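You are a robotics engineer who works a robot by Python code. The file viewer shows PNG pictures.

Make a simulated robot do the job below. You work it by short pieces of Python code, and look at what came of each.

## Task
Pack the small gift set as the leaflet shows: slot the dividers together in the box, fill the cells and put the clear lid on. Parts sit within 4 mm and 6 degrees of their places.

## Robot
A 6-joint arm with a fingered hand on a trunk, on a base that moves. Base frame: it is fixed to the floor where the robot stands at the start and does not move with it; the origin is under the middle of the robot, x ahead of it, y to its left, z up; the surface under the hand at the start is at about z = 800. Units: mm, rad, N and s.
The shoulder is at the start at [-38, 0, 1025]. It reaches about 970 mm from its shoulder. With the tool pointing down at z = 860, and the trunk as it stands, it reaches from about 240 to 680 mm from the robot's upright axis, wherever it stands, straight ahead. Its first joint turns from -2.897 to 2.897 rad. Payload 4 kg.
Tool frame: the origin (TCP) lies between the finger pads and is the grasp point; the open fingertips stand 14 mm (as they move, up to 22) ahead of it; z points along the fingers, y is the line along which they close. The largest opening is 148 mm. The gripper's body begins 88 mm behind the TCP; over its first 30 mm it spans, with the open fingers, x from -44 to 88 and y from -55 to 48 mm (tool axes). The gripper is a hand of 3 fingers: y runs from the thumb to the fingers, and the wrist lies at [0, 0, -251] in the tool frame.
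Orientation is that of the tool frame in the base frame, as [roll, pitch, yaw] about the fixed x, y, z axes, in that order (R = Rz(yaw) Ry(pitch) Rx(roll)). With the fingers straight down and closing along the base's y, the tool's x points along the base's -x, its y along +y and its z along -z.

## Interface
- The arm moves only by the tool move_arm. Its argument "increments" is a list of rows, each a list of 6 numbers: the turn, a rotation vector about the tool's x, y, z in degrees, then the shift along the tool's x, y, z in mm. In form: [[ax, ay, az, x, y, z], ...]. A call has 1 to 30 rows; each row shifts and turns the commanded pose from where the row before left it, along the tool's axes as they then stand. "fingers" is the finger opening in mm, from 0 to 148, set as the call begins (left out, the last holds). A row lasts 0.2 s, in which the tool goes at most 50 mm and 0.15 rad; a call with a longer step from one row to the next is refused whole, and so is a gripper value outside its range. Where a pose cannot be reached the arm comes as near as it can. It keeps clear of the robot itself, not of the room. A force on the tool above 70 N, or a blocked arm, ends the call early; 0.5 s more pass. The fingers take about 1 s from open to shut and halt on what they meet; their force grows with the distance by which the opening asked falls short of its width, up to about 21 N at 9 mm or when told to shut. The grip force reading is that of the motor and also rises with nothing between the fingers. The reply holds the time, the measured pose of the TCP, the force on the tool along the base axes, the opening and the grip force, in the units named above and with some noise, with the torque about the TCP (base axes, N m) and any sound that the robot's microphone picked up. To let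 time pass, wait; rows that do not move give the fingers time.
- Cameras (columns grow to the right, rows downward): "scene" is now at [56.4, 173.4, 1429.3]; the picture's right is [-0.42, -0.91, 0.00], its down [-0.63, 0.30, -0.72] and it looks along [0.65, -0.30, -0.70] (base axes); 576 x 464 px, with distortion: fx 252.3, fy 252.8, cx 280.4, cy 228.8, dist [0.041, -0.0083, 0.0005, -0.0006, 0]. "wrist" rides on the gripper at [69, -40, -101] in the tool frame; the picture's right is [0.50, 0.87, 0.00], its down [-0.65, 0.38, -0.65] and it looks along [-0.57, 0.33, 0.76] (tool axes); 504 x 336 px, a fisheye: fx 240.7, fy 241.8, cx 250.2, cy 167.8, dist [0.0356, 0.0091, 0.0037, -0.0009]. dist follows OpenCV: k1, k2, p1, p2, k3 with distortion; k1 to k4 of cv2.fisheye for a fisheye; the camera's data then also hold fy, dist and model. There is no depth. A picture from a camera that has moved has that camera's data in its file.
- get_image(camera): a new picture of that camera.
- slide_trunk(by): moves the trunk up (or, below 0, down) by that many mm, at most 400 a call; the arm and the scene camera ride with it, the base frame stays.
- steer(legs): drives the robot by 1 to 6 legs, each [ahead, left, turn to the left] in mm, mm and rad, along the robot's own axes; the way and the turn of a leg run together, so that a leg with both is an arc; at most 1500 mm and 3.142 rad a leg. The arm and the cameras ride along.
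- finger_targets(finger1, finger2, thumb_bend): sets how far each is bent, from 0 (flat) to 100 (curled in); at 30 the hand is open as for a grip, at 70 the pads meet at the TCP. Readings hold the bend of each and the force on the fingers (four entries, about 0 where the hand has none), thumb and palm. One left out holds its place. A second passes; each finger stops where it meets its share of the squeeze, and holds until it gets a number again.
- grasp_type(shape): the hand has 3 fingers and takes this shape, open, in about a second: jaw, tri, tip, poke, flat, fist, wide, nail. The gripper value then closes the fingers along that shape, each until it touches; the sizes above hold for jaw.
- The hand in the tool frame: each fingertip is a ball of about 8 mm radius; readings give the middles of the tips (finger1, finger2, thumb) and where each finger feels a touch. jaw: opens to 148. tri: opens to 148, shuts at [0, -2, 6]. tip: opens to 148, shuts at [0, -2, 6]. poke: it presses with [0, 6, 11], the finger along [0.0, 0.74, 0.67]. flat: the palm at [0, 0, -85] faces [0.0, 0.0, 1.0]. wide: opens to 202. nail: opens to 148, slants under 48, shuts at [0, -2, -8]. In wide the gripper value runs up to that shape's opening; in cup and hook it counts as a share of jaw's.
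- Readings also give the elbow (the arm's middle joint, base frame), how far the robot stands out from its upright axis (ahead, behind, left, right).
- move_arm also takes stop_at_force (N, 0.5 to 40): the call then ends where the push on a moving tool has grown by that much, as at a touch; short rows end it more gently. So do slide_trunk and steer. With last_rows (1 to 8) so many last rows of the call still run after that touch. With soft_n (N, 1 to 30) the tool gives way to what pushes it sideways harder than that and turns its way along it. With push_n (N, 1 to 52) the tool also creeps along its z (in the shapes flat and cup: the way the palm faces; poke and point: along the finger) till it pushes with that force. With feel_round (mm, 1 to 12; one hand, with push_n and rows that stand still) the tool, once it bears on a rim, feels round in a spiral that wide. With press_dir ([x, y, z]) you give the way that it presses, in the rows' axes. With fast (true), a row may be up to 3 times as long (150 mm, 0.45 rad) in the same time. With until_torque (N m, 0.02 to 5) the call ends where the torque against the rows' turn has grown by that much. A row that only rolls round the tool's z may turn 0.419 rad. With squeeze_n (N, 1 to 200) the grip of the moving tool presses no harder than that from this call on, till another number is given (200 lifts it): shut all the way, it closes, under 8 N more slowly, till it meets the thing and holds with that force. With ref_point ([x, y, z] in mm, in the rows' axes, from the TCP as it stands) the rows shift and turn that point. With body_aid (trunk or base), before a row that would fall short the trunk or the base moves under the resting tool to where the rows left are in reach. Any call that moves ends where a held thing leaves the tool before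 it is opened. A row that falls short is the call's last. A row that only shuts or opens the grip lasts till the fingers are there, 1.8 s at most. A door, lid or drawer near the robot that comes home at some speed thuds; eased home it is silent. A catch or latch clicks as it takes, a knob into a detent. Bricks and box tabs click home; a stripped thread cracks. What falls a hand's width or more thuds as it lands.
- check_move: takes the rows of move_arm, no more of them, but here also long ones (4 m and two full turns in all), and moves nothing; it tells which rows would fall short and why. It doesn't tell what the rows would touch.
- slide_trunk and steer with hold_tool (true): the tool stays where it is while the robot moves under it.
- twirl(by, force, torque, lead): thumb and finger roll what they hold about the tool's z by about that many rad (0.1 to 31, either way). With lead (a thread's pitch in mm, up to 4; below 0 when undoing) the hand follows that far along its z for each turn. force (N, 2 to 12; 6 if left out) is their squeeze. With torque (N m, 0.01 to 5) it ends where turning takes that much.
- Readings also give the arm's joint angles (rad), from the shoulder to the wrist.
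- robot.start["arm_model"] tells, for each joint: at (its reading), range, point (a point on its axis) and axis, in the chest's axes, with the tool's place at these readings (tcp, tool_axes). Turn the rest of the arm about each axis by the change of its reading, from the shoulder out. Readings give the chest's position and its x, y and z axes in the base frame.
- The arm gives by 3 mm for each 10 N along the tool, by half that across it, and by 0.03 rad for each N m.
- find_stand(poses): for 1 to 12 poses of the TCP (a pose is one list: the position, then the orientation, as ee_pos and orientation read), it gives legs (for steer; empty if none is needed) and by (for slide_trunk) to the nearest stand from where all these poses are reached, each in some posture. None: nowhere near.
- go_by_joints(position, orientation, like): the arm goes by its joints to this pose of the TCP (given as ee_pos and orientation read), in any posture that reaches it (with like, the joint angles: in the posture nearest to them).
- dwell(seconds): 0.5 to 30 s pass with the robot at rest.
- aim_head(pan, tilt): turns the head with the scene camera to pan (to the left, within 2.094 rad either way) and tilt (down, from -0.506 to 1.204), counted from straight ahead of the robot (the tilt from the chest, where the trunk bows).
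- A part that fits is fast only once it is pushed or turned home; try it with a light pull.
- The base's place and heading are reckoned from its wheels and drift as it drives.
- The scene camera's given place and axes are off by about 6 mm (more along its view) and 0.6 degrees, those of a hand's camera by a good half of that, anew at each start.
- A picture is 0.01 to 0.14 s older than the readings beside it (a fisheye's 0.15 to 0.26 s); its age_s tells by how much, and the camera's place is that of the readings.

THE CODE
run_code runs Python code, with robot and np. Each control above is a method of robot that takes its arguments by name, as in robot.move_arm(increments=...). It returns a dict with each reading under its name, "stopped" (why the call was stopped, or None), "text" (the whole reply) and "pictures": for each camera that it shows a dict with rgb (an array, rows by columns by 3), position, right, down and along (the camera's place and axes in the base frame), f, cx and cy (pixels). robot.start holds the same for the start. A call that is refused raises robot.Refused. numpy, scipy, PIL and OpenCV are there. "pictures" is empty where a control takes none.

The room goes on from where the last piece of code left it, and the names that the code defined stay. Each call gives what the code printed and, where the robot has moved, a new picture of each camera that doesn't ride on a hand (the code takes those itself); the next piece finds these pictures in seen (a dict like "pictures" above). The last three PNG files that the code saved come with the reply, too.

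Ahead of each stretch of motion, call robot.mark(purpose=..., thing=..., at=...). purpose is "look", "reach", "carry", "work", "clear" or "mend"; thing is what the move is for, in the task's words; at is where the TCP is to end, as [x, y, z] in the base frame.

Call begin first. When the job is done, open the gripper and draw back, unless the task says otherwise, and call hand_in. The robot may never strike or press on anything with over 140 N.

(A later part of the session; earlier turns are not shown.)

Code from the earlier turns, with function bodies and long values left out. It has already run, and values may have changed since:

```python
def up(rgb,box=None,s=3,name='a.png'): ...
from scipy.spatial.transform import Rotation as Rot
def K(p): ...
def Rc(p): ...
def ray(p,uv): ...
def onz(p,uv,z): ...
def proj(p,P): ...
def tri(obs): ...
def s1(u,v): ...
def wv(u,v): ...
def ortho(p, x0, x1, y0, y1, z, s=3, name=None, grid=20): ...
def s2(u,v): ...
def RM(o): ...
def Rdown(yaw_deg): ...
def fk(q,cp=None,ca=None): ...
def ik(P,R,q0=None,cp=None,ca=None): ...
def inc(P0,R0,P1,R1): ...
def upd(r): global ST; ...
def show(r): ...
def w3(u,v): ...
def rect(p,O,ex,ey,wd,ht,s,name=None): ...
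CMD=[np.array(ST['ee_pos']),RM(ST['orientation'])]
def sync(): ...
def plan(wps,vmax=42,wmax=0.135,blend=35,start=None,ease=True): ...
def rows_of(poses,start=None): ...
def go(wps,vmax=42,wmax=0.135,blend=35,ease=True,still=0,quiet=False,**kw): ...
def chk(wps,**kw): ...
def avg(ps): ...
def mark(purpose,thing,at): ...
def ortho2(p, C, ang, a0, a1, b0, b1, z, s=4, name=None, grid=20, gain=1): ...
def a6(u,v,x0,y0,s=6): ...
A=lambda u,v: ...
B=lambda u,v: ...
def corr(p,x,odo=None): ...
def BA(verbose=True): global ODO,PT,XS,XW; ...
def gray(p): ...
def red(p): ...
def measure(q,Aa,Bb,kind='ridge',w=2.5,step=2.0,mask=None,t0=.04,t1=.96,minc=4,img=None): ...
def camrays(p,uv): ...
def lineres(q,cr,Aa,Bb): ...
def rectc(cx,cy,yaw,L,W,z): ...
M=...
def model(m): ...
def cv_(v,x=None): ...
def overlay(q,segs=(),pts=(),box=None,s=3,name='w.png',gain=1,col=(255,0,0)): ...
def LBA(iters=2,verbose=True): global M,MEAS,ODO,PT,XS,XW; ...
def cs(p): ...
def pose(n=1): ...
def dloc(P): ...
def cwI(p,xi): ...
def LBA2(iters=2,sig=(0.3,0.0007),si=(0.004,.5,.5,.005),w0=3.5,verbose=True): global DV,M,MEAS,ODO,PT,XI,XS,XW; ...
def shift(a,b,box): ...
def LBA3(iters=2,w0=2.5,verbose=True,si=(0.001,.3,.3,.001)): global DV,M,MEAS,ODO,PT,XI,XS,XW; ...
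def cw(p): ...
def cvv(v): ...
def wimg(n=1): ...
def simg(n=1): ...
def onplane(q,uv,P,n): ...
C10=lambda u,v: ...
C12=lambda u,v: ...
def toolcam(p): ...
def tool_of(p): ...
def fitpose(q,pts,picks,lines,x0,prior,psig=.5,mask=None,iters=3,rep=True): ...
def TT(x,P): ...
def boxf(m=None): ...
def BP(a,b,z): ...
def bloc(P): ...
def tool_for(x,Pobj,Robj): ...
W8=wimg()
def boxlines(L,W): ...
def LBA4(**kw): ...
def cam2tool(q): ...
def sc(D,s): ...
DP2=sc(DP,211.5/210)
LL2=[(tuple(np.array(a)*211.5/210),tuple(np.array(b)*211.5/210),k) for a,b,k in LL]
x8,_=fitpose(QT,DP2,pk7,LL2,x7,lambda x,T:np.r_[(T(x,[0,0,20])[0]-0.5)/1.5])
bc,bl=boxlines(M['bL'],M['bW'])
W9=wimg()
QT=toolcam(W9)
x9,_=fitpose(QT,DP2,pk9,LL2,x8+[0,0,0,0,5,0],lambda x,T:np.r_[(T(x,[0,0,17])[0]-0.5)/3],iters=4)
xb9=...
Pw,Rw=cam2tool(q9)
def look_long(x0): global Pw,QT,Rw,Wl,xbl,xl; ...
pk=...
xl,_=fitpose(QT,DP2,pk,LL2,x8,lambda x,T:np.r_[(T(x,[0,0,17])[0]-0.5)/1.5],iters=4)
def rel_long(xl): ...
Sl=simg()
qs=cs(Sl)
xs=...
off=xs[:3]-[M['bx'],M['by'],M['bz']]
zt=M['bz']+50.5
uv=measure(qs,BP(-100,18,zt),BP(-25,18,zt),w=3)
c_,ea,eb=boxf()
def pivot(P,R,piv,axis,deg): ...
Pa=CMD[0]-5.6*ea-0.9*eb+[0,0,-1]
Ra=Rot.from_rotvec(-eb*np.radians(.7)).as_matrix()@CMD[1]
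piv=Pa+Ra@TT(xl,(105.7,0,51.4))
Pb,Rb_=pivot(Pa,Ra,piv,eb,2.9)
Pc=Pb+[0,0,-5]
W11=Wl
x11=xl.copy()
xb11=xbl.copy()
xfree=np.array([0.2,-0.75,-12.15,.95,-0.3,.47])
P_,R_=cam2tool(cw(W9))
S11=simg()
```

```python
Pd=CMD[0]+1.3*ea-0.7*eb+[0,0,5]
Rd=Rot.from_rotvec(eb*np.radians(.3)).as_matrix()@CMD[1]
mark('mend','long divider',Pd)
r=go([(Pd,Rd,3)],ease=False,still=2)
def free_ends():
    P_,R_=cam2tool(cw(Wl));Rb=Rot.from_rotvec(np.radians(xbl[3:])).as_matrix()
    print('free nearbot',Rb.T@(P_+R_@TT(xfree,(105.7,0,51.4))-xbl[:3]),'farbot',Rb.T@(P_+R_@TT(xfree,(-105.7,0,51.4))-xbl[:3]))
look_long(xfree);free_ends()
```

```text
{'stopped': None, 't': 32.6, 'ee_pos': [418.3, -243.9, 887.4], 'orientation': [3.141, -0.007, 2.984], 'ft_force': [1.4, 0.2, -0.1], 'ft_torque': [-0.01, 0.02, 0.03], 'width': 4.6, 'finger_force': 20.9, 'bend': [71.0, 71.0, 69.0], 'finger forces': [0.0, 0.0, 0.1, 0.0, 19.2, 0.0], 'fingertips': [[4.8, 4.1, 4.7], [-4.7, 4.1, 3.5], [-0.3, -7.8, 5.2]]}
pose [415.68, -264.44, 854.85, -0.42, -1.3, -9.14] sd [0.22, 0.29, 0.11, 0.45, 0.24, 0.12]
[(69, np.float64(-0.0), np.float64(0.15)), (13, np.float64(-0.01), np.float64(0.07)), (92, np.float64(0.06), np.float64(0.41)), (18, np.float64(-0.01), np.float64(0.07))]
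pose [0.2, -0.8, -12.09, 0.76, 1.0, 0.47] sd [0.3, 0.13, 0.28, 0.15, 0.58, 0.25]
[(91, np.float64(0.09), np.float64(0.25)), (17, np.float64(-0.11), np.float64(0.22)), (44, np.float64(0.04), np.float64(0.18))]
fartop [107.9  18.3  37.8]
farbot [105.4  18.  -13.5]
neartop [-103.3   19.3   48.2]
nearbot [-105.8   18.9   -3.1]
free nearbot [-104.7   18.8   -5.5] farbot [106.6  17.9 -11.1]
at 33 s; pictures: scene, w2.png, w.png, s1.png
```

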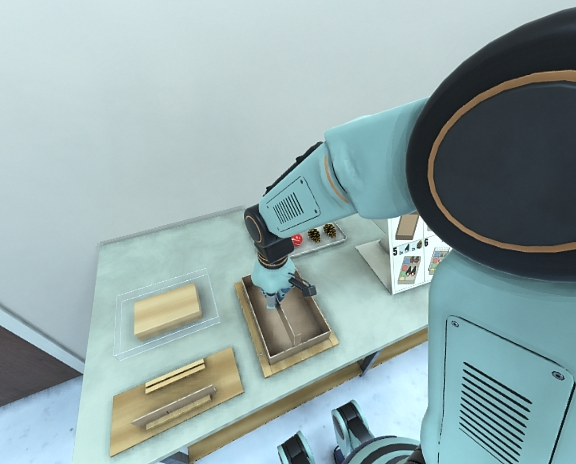

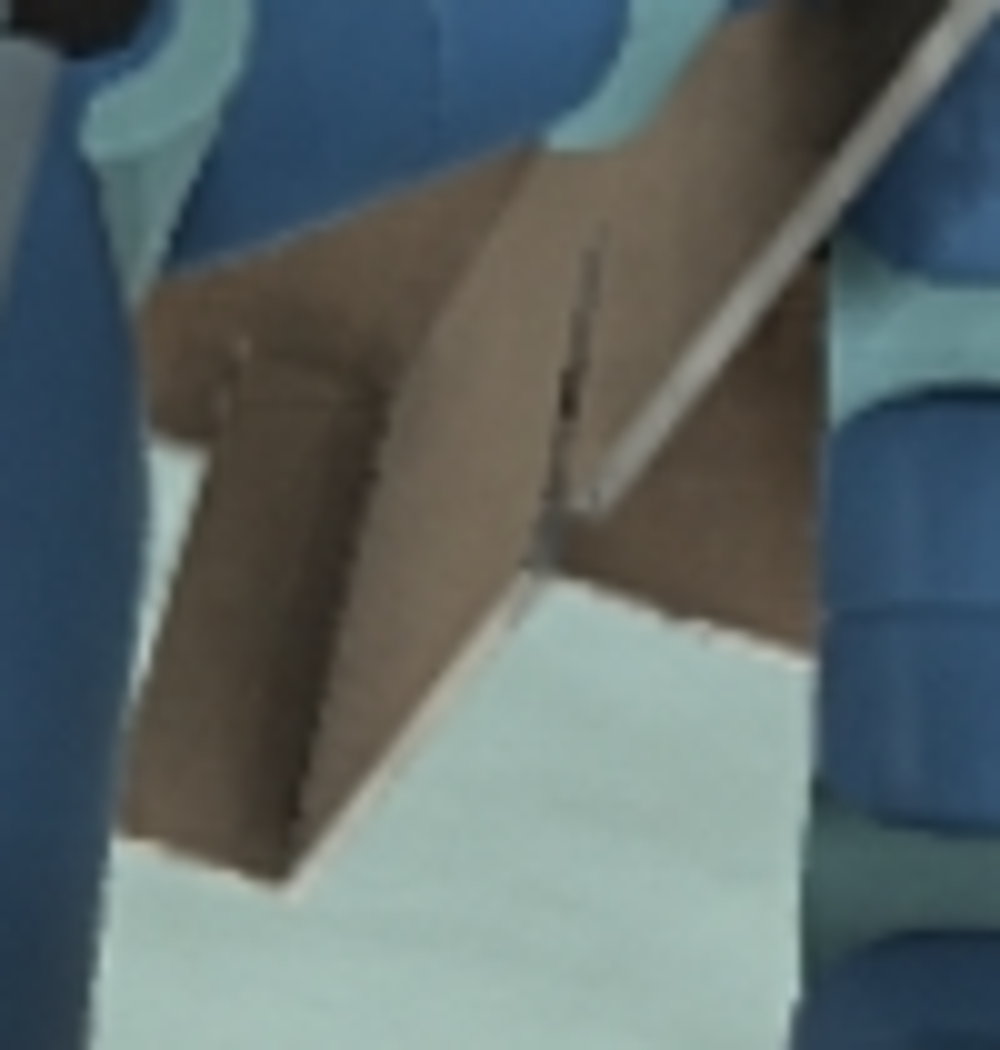

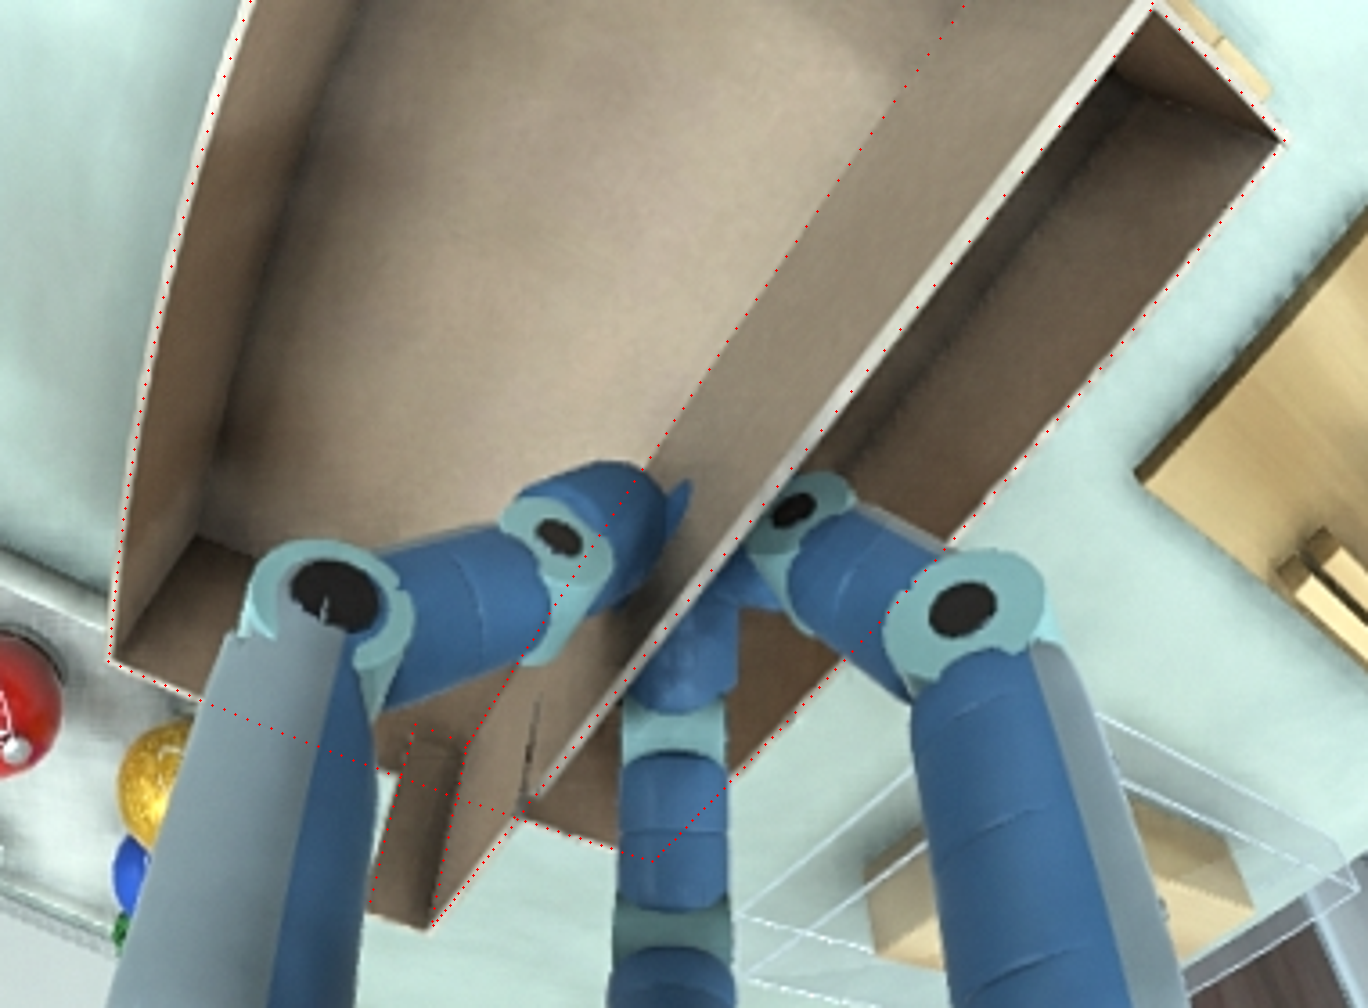

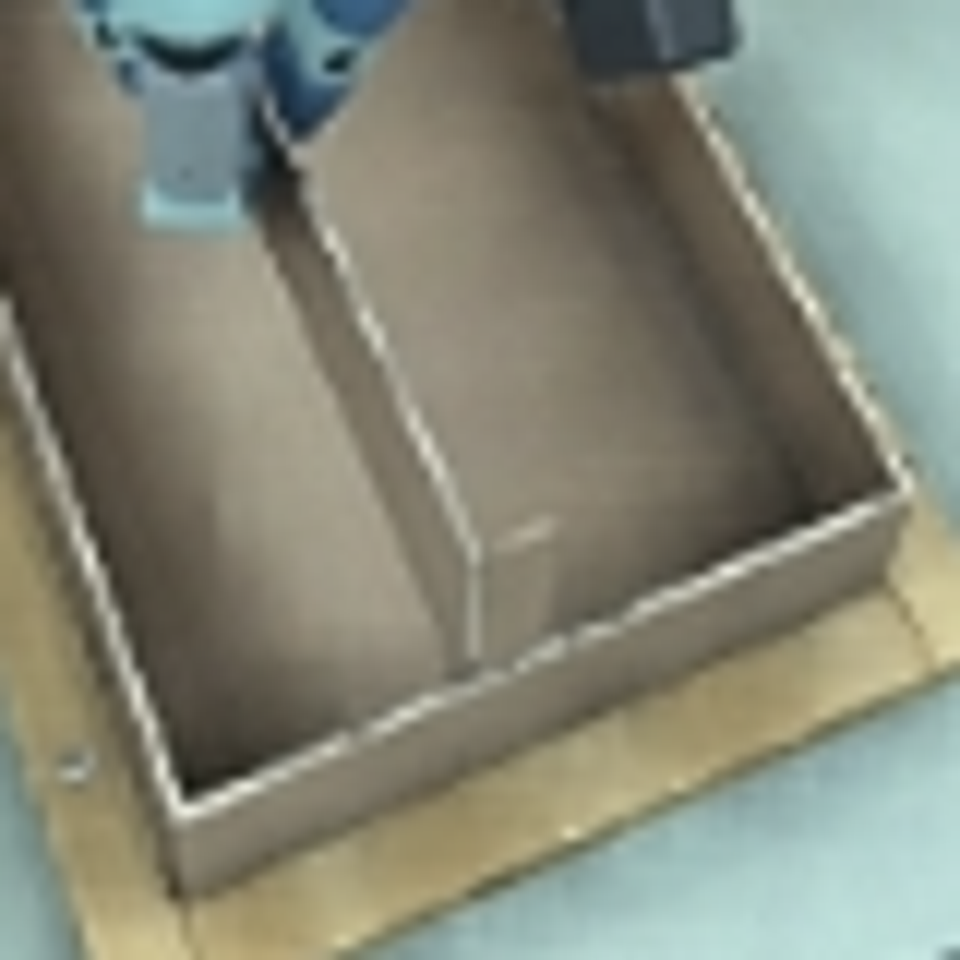

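```python
P_,R_=cam2tool(cw(Wl));print('before',bloc(P_+R_@TT(xfree,(105.7,0,51.4))))
Pd=CMD[0]+1.0*ea+[0,0,1]
Rd=Rot.from_rotvec(-eb*np.radians(.4)).as_matrix()@CMD[1]
mark('mend','long divider',Pd)
r=go([(Pd,Rd,3)],ease=False,still=2)
look_long(xfree);free_ends()
P_,R_=cam2tool(cw(Wl));print('after',bloc(P_+R_@TT(xfree,(105.7,0,51.4))))
```

```text
before [-105.    18.7  846.8]
{'stopped': None, 't': 33.3, 'ee_pos': [419.2, -243.6, 886.6], 'orientation': [-3.142, 0.0, 2.986], 'ft_force': [0.8, -0.8, -0.1], 'ft_torque': [0.01, 0.0, 0.0], 'width': 4.6, 'finger_force': 21.0, 'bend': [71.0, 71.0, 69.0], 'finger forces': [0.1, 0.0, 0.0, 0.0, 19.1, 0.1], 'fingertips': [[4.8, 4.1, 4.7], [-4.7, 4.1, 3.5], [-0.3, -7.8, 5.2]]}
pose [415.76, -264.17, 853.84, -0.3, -0.86, -9.15] sd [0.21, 0.28, 0.11, 0.45, 0.23, 0.11]
[(70, np.float64(-0.0), np.float64(0.13)), (13, np.float64(0.0), np.float64(0.07)), (90, np.float64(-0.0), np.float64(0.23)), (19, np.float64(-0.0), np.float64(0.09))]
pose [0.2, -0.82, -12.09, 0.77, 0.86, 0.44] sd [0.3, 0.13, 0.28, 0.15, 0.59, 0.25]
[(91, np.float64(0.1), np.float64(0.25)), (17, np.float64(-0.1), np.float64(0.18)), (45, np.float64(0.0), np.float64(0.22))]
fartop [107.3  18.7  42.1]
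farbot [105.7  18.2  -9.2]
neartop [-104.    19.3   48.5]
nearbot [-105.6   18.8   -2.9]
free nearbot [-104.6   18.8   -5. ] farbot [106.8  18.   -7.1]
after [-104.9   18.9  847.2]
at 33 s; pictures: scene, w2.png, w.png, s1.png
```

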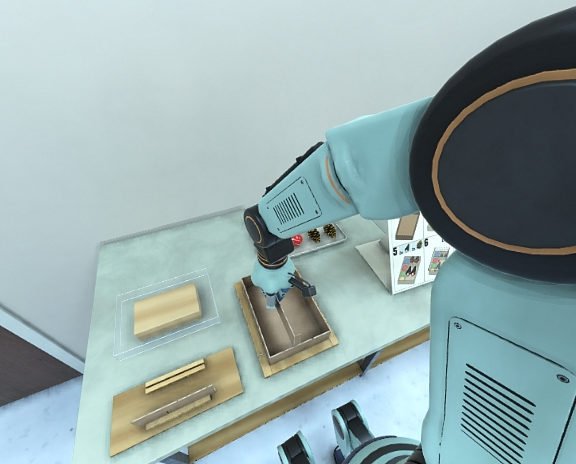

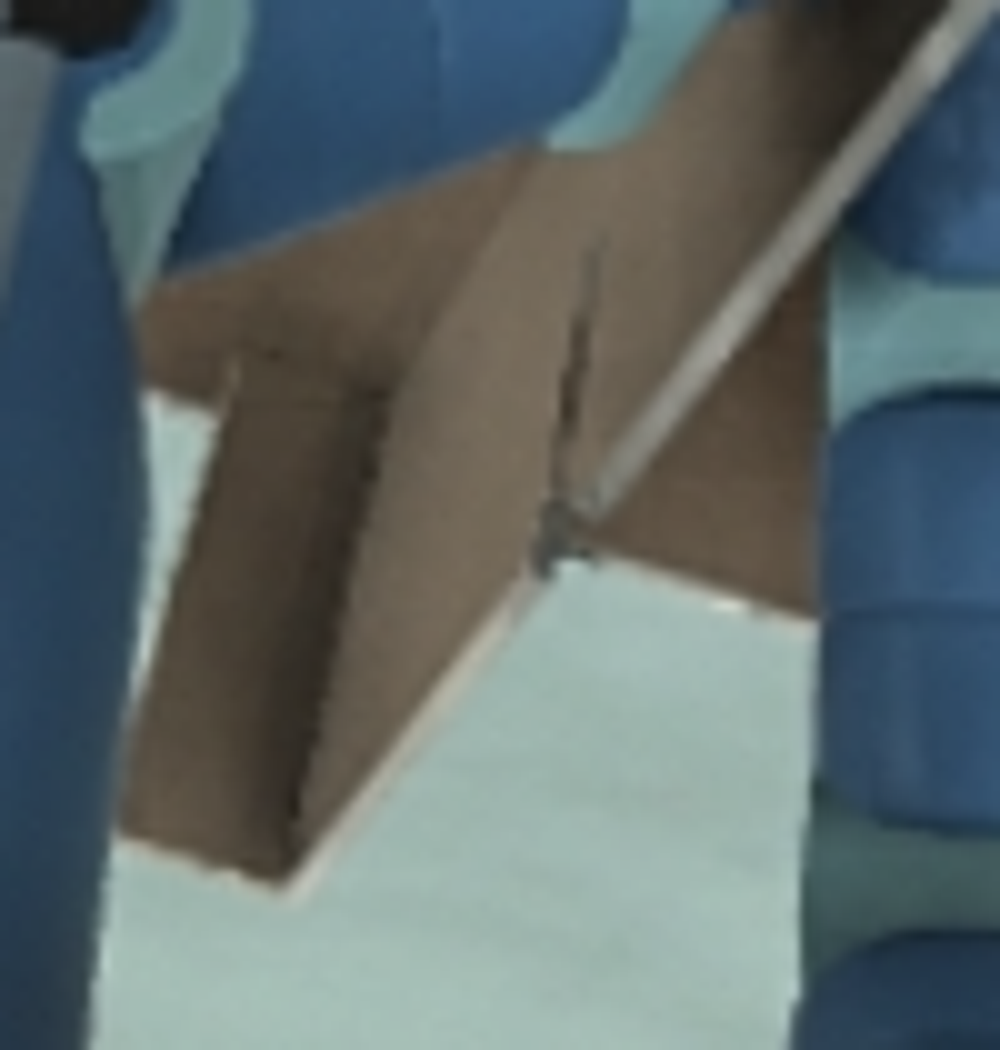

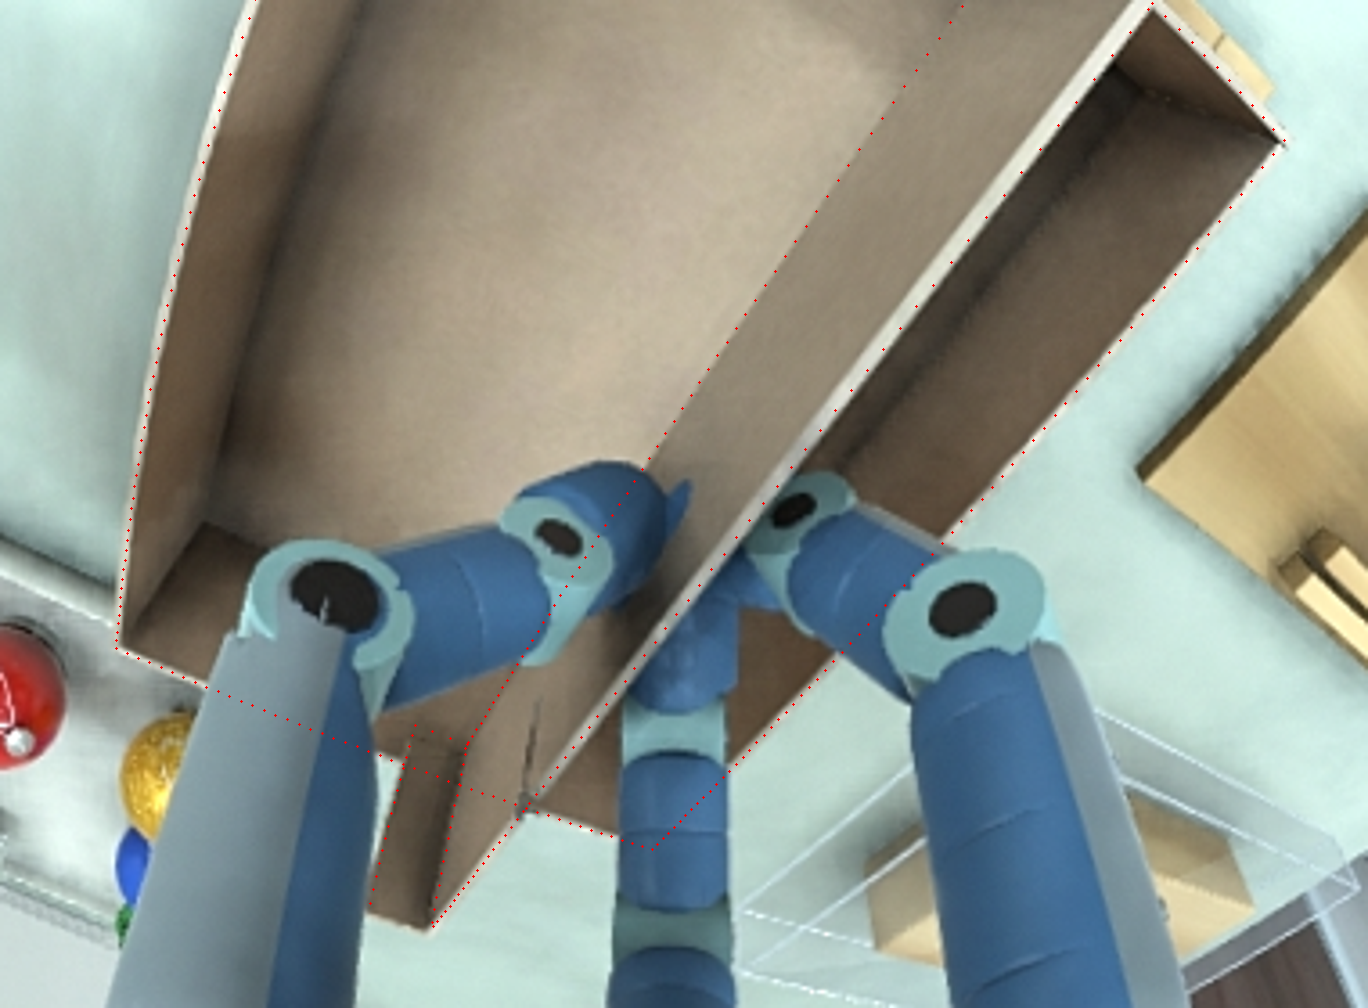

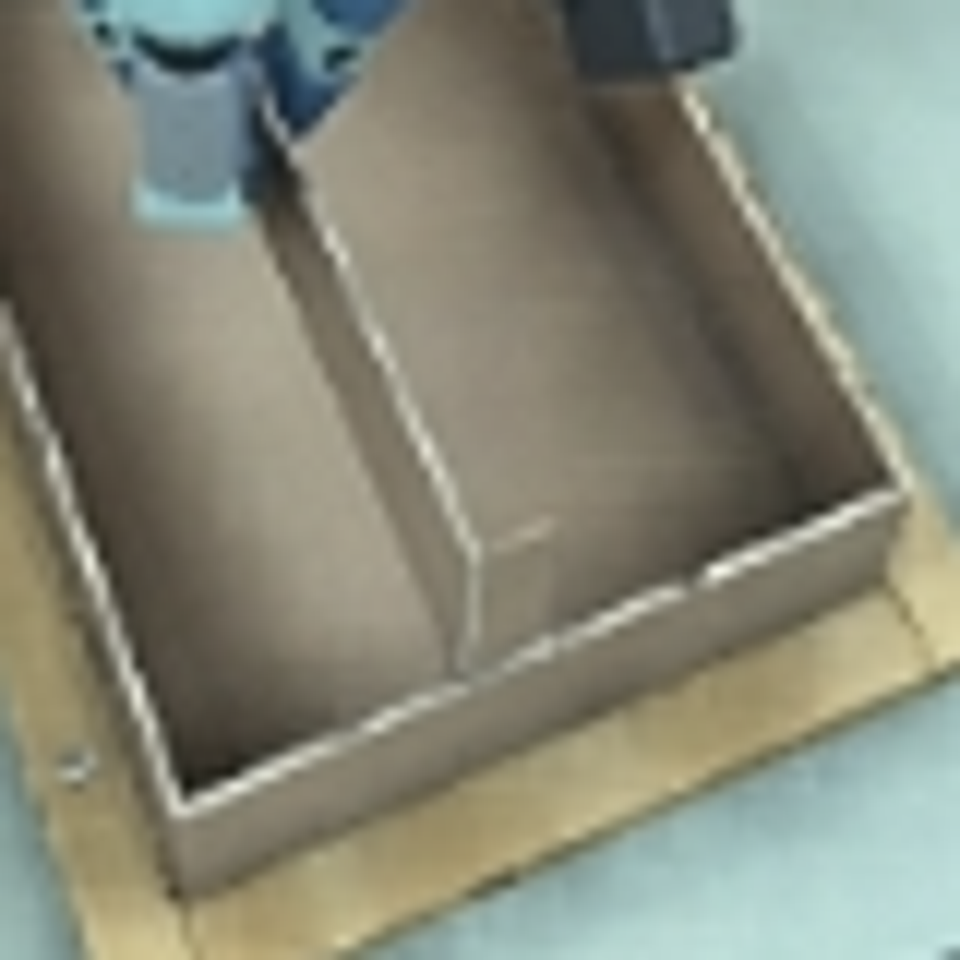

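```python
Pd=CMD[0]+1.4*ea
mark('mend','long divider',Pd+[0,0,-12])
r=go([(Pd,CMD[1],1.5),(Pd+[0,0,-12],CMD[1],2.5)],ease=False,blend=0,still=2,stop_at_force=2)
look_long(xfree);free_ends()
P_,R_=cam2tool(cw(Wl));print('after',bloc(P_+R_@TT(xfree,(105.7,0,51.4))))
```

```text
{'stopped': None, 't': 35.1, 'ee_pos': [421.2, -245.2, 875.3], 'orientation': [-3.142, 0.0, 2.986], 'ft_force': [0.8, 0.2, 0.6], 'ft_torque': [0.01, 0.02, -0.03], 'width': 4.6, 'finger_force': 21.0, 'bend': [71.0, 71.0, 69.0], 'finger forces': [0.0, 0.1, 0.0, 0.0, 19.0, 0.0], 'fingertips': [[4.8, 4.1, 4.7], [-4.7, 4.1, 3.5], [-0.3, -7.8, 5.2]]}
pose [415.61, -263.91, 852.87, -0.22, -0.18, -9.11] sd [0.19, 0.27, 0.1, 0.41, 0.21, 0.11]
[(70, np.float64(-0.01), np.float64(0.17)), (15, np.float64(-0.0), np.float64(0.03)), (94, np.float64(0.1), np.float64(0.42)), (25, np.float64(-0.0), np.float64(0.07))]
pose [0.2, -0.82, -12.1, 0.84, 0.65, 0.31] sd [0.3, 0.13, 0.28, 0.15, 0.61, 0.26]
[(91, np.float64(0.0), np.float64(0.25)), (17, np.float64(-0.2), np.float64(0.17)), (50, np.float64(-0.01), np.float64(0.24))]
fartop [107.6  18.4  32.7]
farbot [106.8  17.8 -18.7]
neartop [-103.8   18.8   35.8]
nearbot [-104.5   18.2  -15.6]
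free nearbot [-103.7   18.4  -17.3] farbot [107.7  17.4 -16.9]
after [-104.3   18.7  835.1]
at 35 s; pictures: scene, w2.png, w.png, s1.png
```

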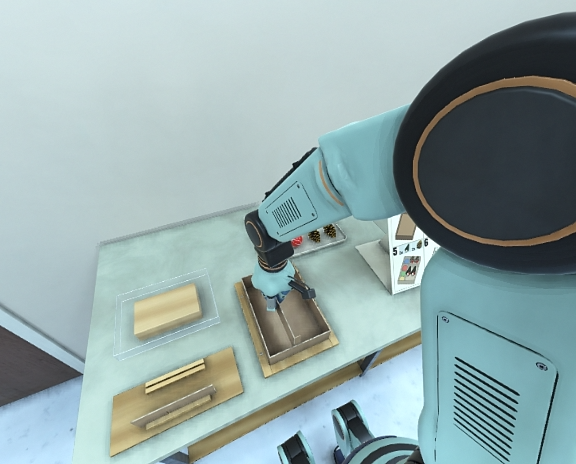

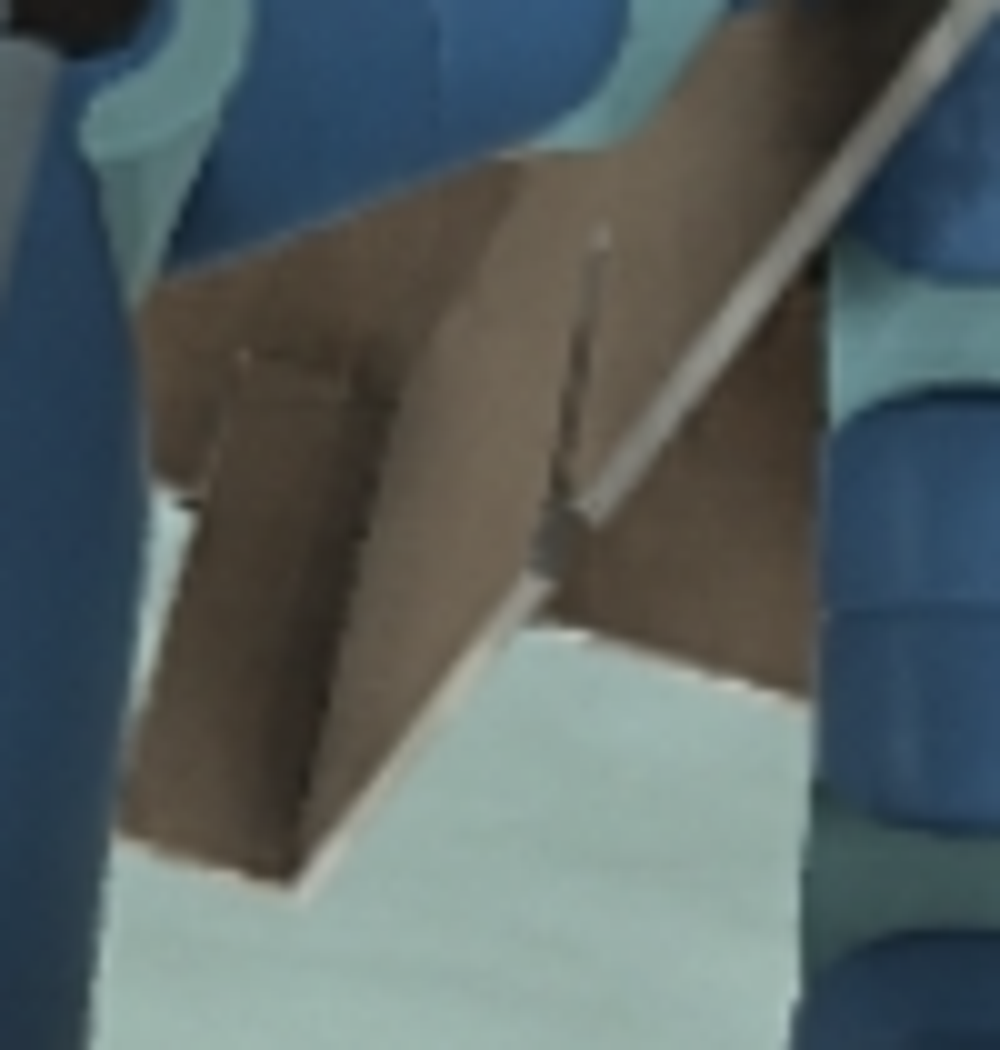

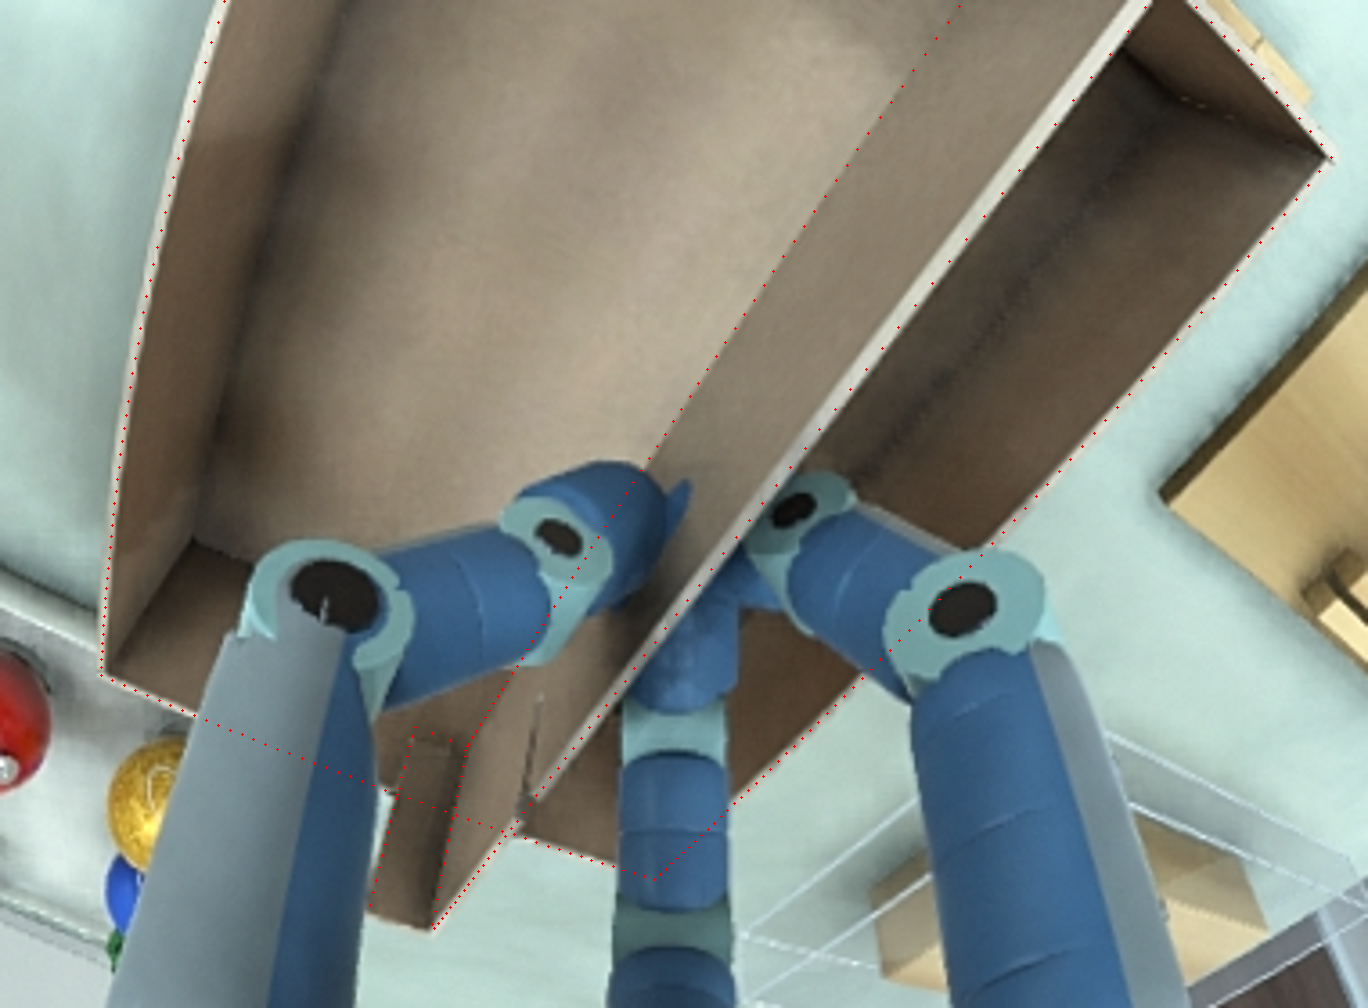

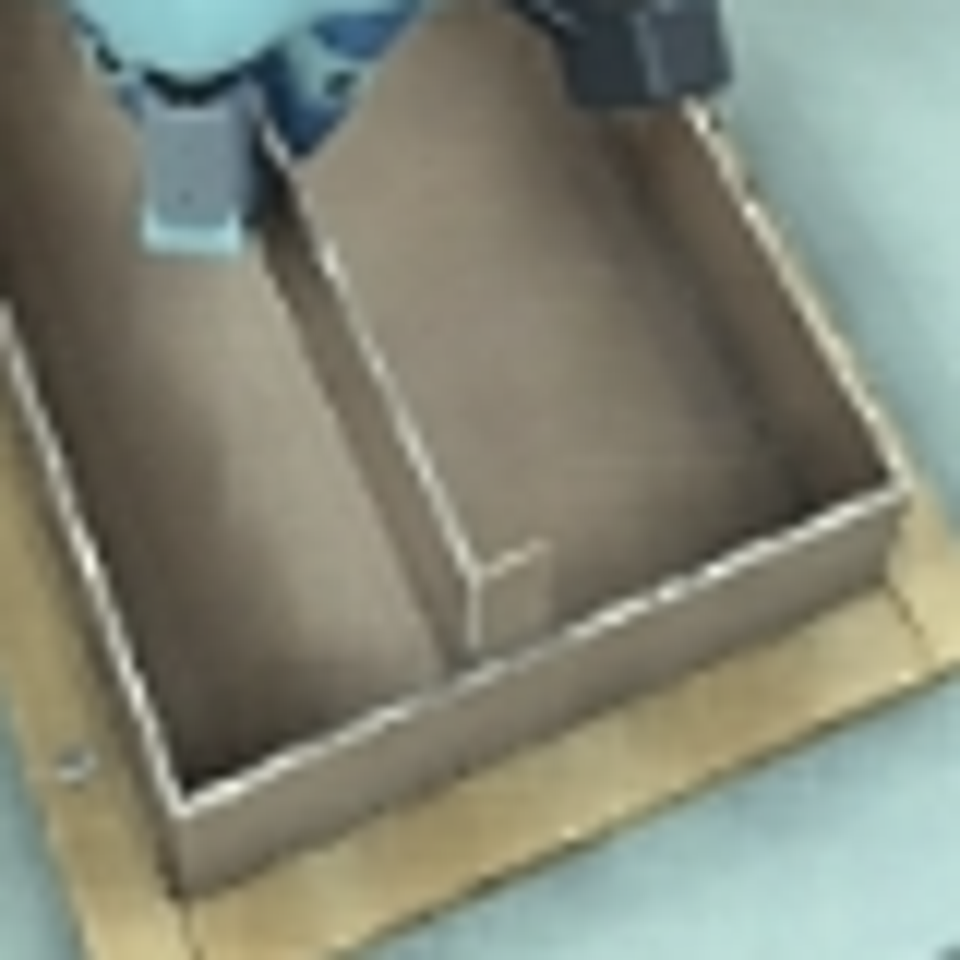

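```python
P0_=CMD[0]+0.8*eb+0.1*ea
mark('carry','long divider',P0_+[0,0,-35])
r=go([(P0_+[0,0,-28],CMD[1],4),(P0_+[0,0,-42],CMD[1],1.5)],ease=False,blend=0,stop_at_force=2)
look_long(xl);free_ends()
P_,R_=cam2tool(cw(Wl));print('after',bloc(P_+R_@TT(xfree,(105.7,0,51.4))),bloc(P_))
```

```text
{'stopped': "stopped in row 17: the force on the tool changed by as much as was asked; the commanded pose now lies on the row's line, as far along as the tool got", 't': 38.9, 'ee_pos': [421.8, -244.3, 836.7], 'orientation': [-3.142, 0.0, 2.986], 'ft_force': [-0.7, -0.3, 0.3], 'ft_torque': [-0.01, 0.01, -0.04], 'width': 4.7, 'finger_force': 21.1, 'bend': [71.0, 71.0, 69.0], 'finger forces': [0.0, 0.0, 0.0, 0.0, 19.3, 0.1], 'fingertips': [[4.8, 4.1, 4.7], [-4.7, 4.1, 3.5], [-0.3, -7.8, 5.2]]}
t: 38.9
ee_pos: [421.8, -244.3, 836.7]
orientation: [-3.142, 0.0, 2.986]
ft_force: [-0.7, -0.3, 0.3]
ft_torque: [-0.01, 0.01, -0.04]
width: 4.7
finger_force: 21.1
shape: jaw
bend: [71.0, 71.0, 69.0]
finger forces: [0.0, 0.0, 0.0, 0.0, 19.3, 0.1]
fingertips: [[4.8, 4.1, 4.7], [-4.7, 4.1, 3.5], [-0.3, -7.8, 5.2]]
touch: [-, -, [0.2, -3.1, 5.2]]
joint angles: [-0.161, 0.194, 0.0, 2.19, -0.059, 0.572, -1.326]
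elbow: [204.6, -259.8, 1355.9]
joints allow a turn about the tool's z of: [4.363, -1.571]
trunk travel left (down, up): [-175.0, 142.0]
robot x, y, heading: [69.2, -261.0, -0.118]
stands out: [404.0, 313.0, 359.0, 260.0]
chest position: [-1.5, -252.2, 1030.1]
chest axes: [[0.9753, -0.117, -0.1874], [0.1192, 0.9929, 0.0], [0.1861, -0.0223, 0.9823]]
head pan, tilt: [-0.438, 0.77]
stops so far: 1
stopped in row 17: the force on the tool changed by as much as was asked; the commanded pose now lies on the row's line, as far along as the tool got
pose [415.98, -263.94, 853.15, 0.03, -0.18, -9.21] sd [0.16, 0.28, 0.07, 0.29, 0.14, 0.1]
[(82, np.float64(0.0), np.float64(0.15)), (19, np.float64(0.0), np.float64(0.07)), (110, np.float64(0.0), np.float64(0.23)), (37, np.float64(0.0), np.float64(0.08))]
pose [0.2, -0.62, -12.1, -0.88, -0.62, 0.47] sd [0.3, 0.13, 0.28, 0.18, 0.69, 0.28]
[(91, np.float64(-0.02), np.float64(0.12)), (17, np.float64(-0.05), np.float64(0.09)), (40, np.float64(0.01), np.float64(0.69))]
fartop [107.5  20.1  -3.1]
farbot [107.9  20.9 -54.5]
neartop [-103.9   20.8   -4.7]
nearbot [-103.5   21.6  -56.1]
free nearbot [-103.8   19.8  -55.4] farbot [107.6  19.1 -55. ]
after [-103.9   20.4  797.4] [  1.8  21.3 837.2]
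at 39 s; pictures: scene, w2.png, w.png, s1.png
```

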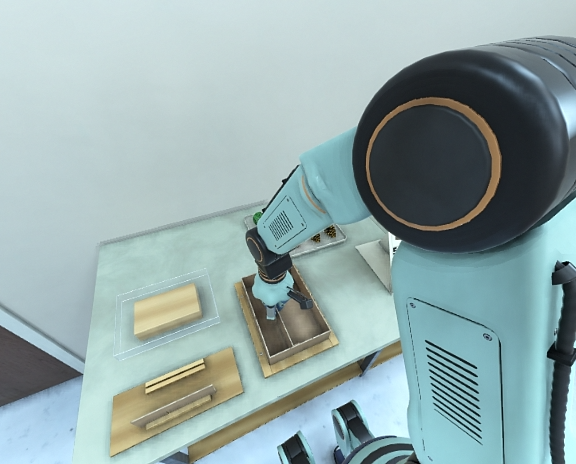

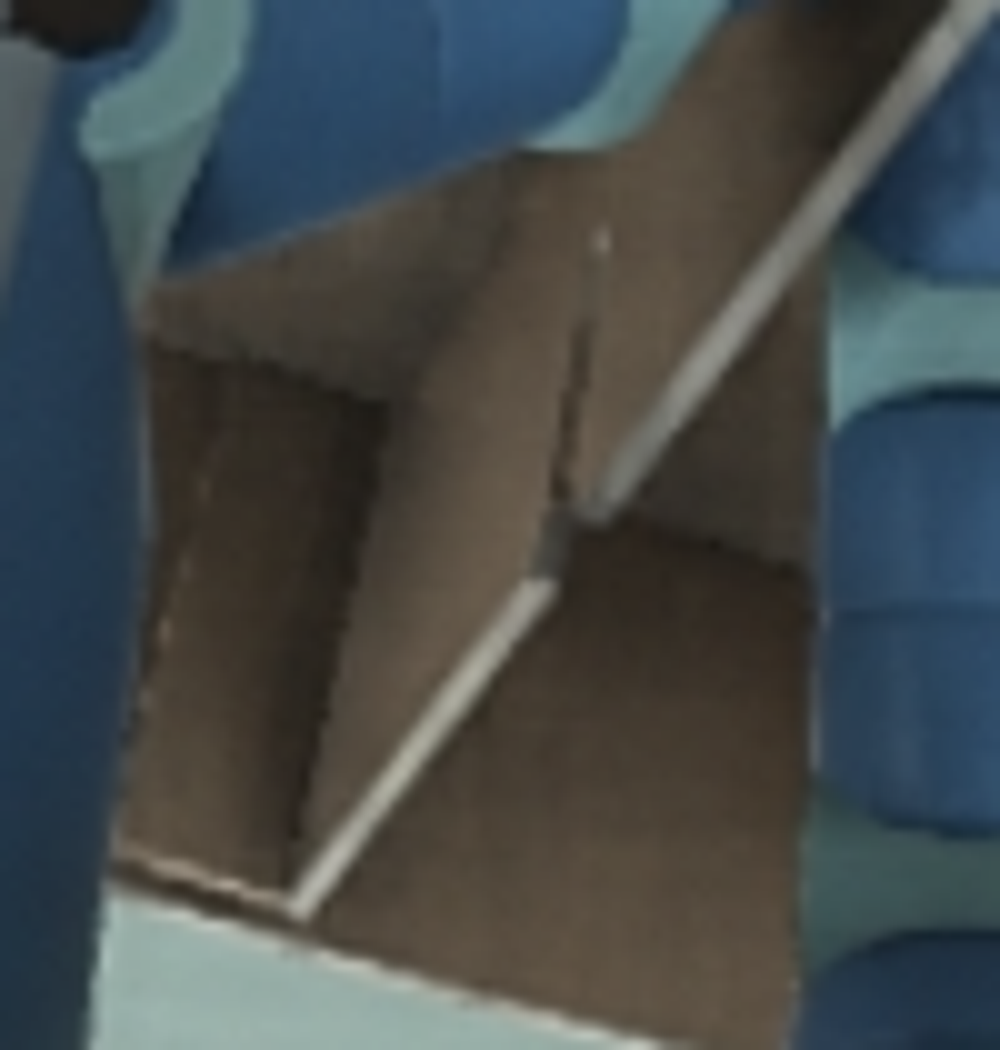

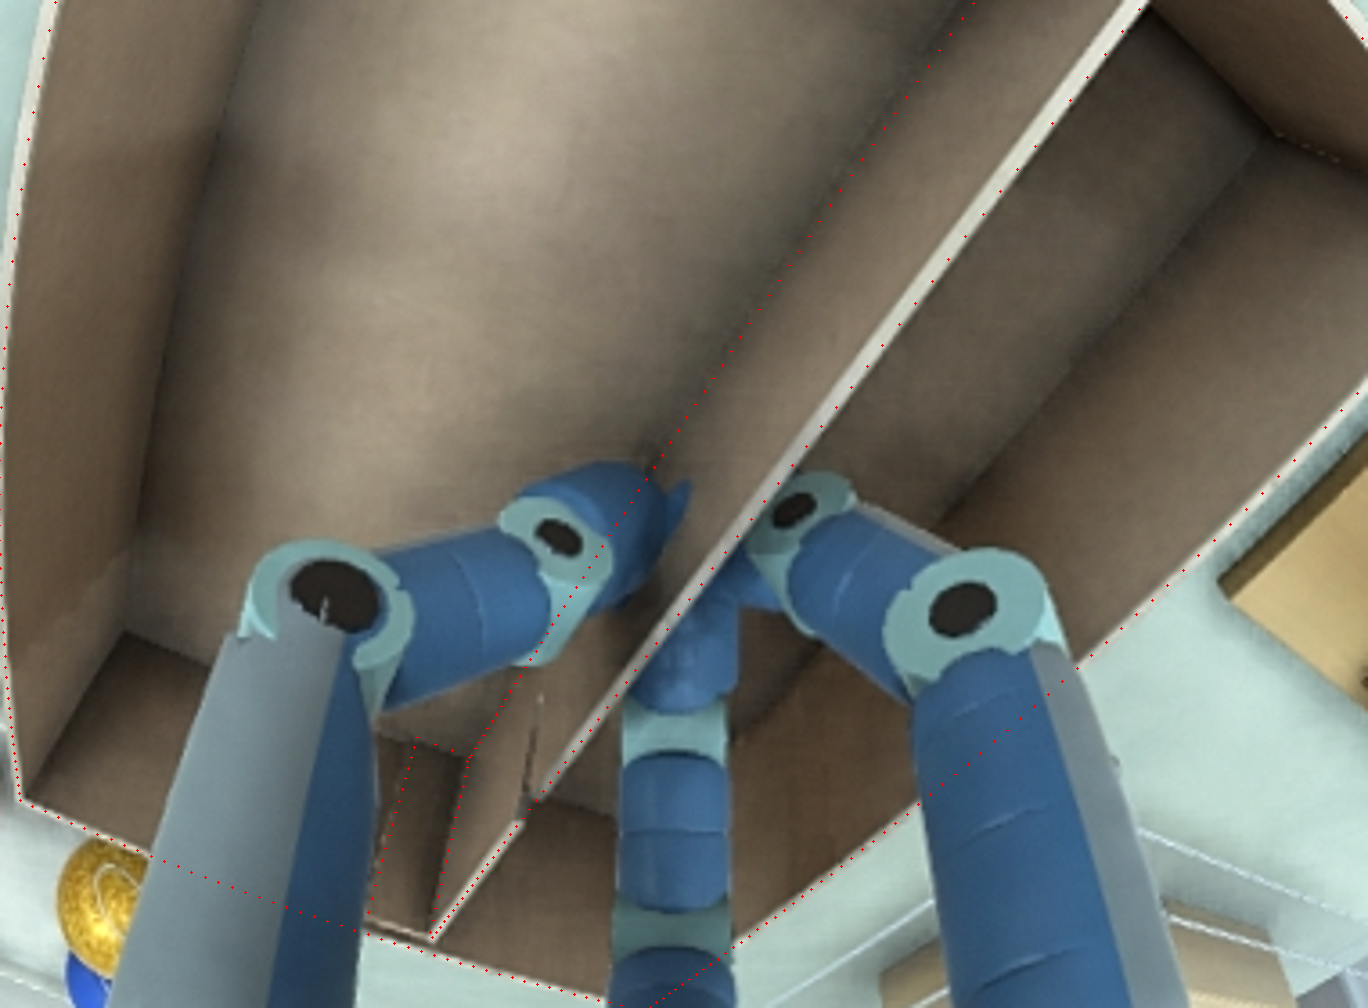

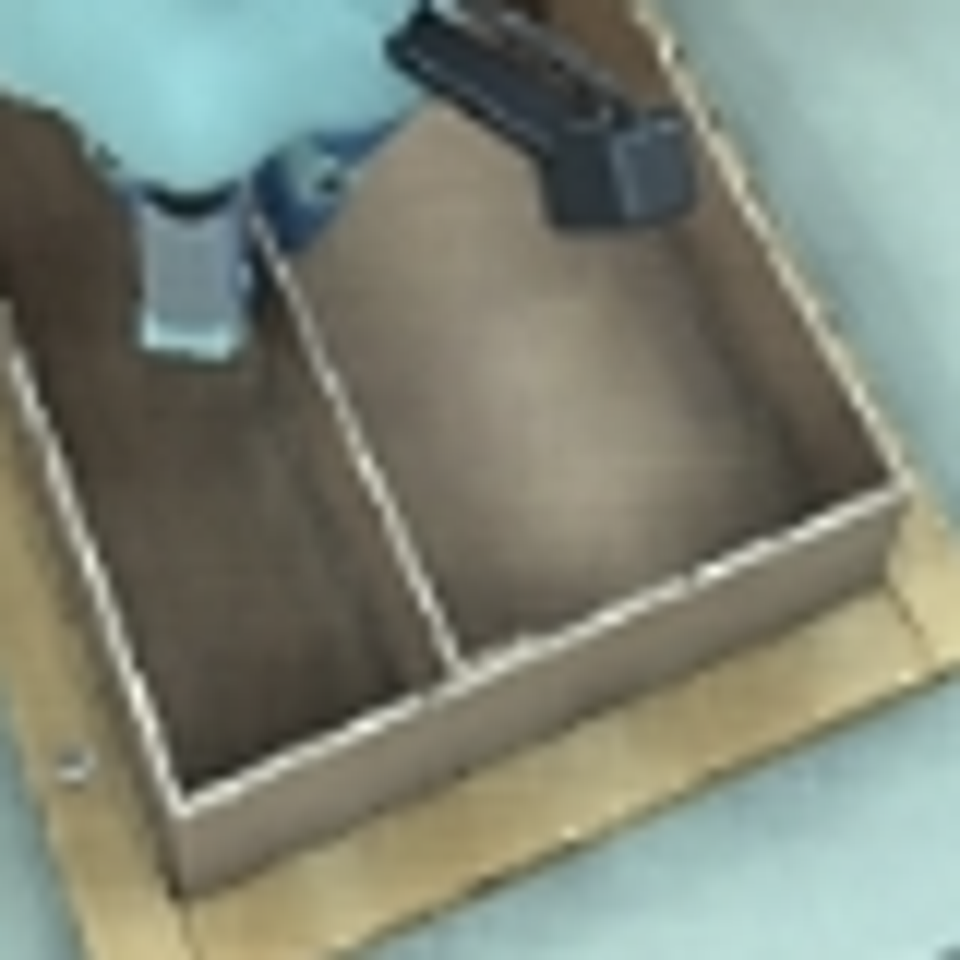

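```python
def inbox(xb,P):
    Rb=Rot.from_rotvec(np.radians(xb[3:])).as_matrix();return (np.array(P)-xb[:3])@Rb
def ridge_on(q,xb,a,b,dz,mask=None,w=3):
    uv=measure(q,TT(xb,(*a,dz)),TT(xb,(*b,dz)),w=w,mask=mask,t0=0,t1=1);n=Rot.from_rotvec(np.radians(xb[3:])).as_matrix()[:,2]
    return inbox(xb,onplane(q,uv,TT(xb,(0,0,dz)),n))
q=cw(Wl)
for dz in (-2,-3,-4):
    print(dz,'wrist near',ridge_on(q,xbl,(-70,19.5),(-20,19.5),dz,w=4).mean(0),'far',ridge_on(q,xbl,(60,19.5),(100,19.5),dz).mean(0), 'flap/end',inbox(xbl,onz(q,C10(298,912),xbl[2]+dz)))
qs=cs(simg())
xs,_=fitpose(qs,bc,{},[bl[0],bl[2],bl[3]],[M['bx'],M['by'],M['bz'],0,0,M['byaw']],lambda x,T:np.r_[x[3]/.05,x[4]/.05,(x[2]-M['bz'])/.2],iters=4)
print('scene',ridge_on(qs,xs,(-100,19),(-20,19),-3)[::4])
```

```text
-2 wrist near [-46.5  19.7  -2. ] far [77.8 19.6 -2. ] flap/end [[106.7  20.   -2.3]]
-3 wrist near [-46.2  20.1  -3. ] far [78.  20.1 -3. ] flap/end [[108.7  20.4  -3.4]]
-4 wrist near [-46.4  20.5  -4. ] far [78.2 20.5 -4. ] flap/end [[110.8  20.9  -4.4]]
pose [414.64, -264.31, 853.3, -0.0, -0.0, -9.1] sd [0.34, 0.26, 0.2, 0.05, 0.05, 0.2]
[(43, np.float64(-0.09), np.float64(0.09)), (40, np.float64(-0.09), np.float64(0.22)), (34, np.float64(-0.0), np.float64(0.07))]
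scene [[-100.    18.6   -3. ]
 [ -82.6   18.8   -3. ]
 [ -64.4   19.    -3. ]
 [ -45.3   19.    -3. ]
 [ -25.4   18.8   -3. ]]
at 39 s; pictures: none, as the robot has not moved
```

```python
CMD[0]=np.array([P0_[0],P0_[1],837.0])
CMD[1]=Rd.copy()
mark('clear','long divider',CMD[0]+[0,0,45])
r=go([],still=1,fingers=12)
r=go([],still=1,fingers=40)
Wl=wimg();up(Wl['rgb'],None,2.5,'w2.png')
r=go([(CMD[0]+[0,0,48],CMD[1])],vmax=22,still=1)
W12=wimg();up(W12['rgb'],None,3,'w.png')
```

```text
{'stopped': None, 't': 39.7, 'ee_pos': [421.9, -244.3, 836.5], 'orientation': [-3.142, 0.0, 2.986], 'ft_force': [0.2, 0.3, -0.3], 'ft_torque': [0.02, 0.0, -0.03], 'width': 9.7, 'finger_force': 0.0, 'bend': [70.0, 70.0, 67.0], 'finger forces': [0.0, 0.0, 0.0, 0.1, 0.2, 0.0], 'fingertips': [[7.0, 5.4, 5.1], [-8.3, 6.3, 3.7], [0.0, -12.1, 5.0]]}
{'stopped': None, 't': 40.6, 'ee_pos': [421.8, -244.4, 836.5], 'orientation': [-3.142, 0.0, 2.986], 'ft_force': [0.1, -0.3, 0.1], 'ft_torque': [0.02, -0.02, 0.02], 'width': 40.3, 'finger_force': 0.0, 'bend': [60.0, 59.0, 59.0], 'finger forces': [0.1, 0.0, 0.1, 0.1, 0.1, 0.0], 'fingertips': [[23.9, 14.2, 6.5], [-24.7, 14.2, 5.8], [0.7, -29.0, 5.6]]}
{'stopped': None, 't': 41.8, 'ee_pos': [421.2, -243.2, 885.5], 'orientation': [-3.142, 0.0, 2.986], 'ft_force': [-0.1, -1.0, 0.4], 'ft_torque': [0.01, 0.0, 0.01], 'width': 40.4, 'finger_force': 0.1, 'bend': [59.0, 59.0, 59.0], 'finger forces': [0.0, 0.0, 0.0, 0.0, 0.0, 0.0], 'fingertips': [[23.9, 14.2, 6.5], [-24.7, 14.2, 5.8], [0.7, -29.0, 5.6]]}
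at 42 s; pictures: scene, w2.png, w.png
```

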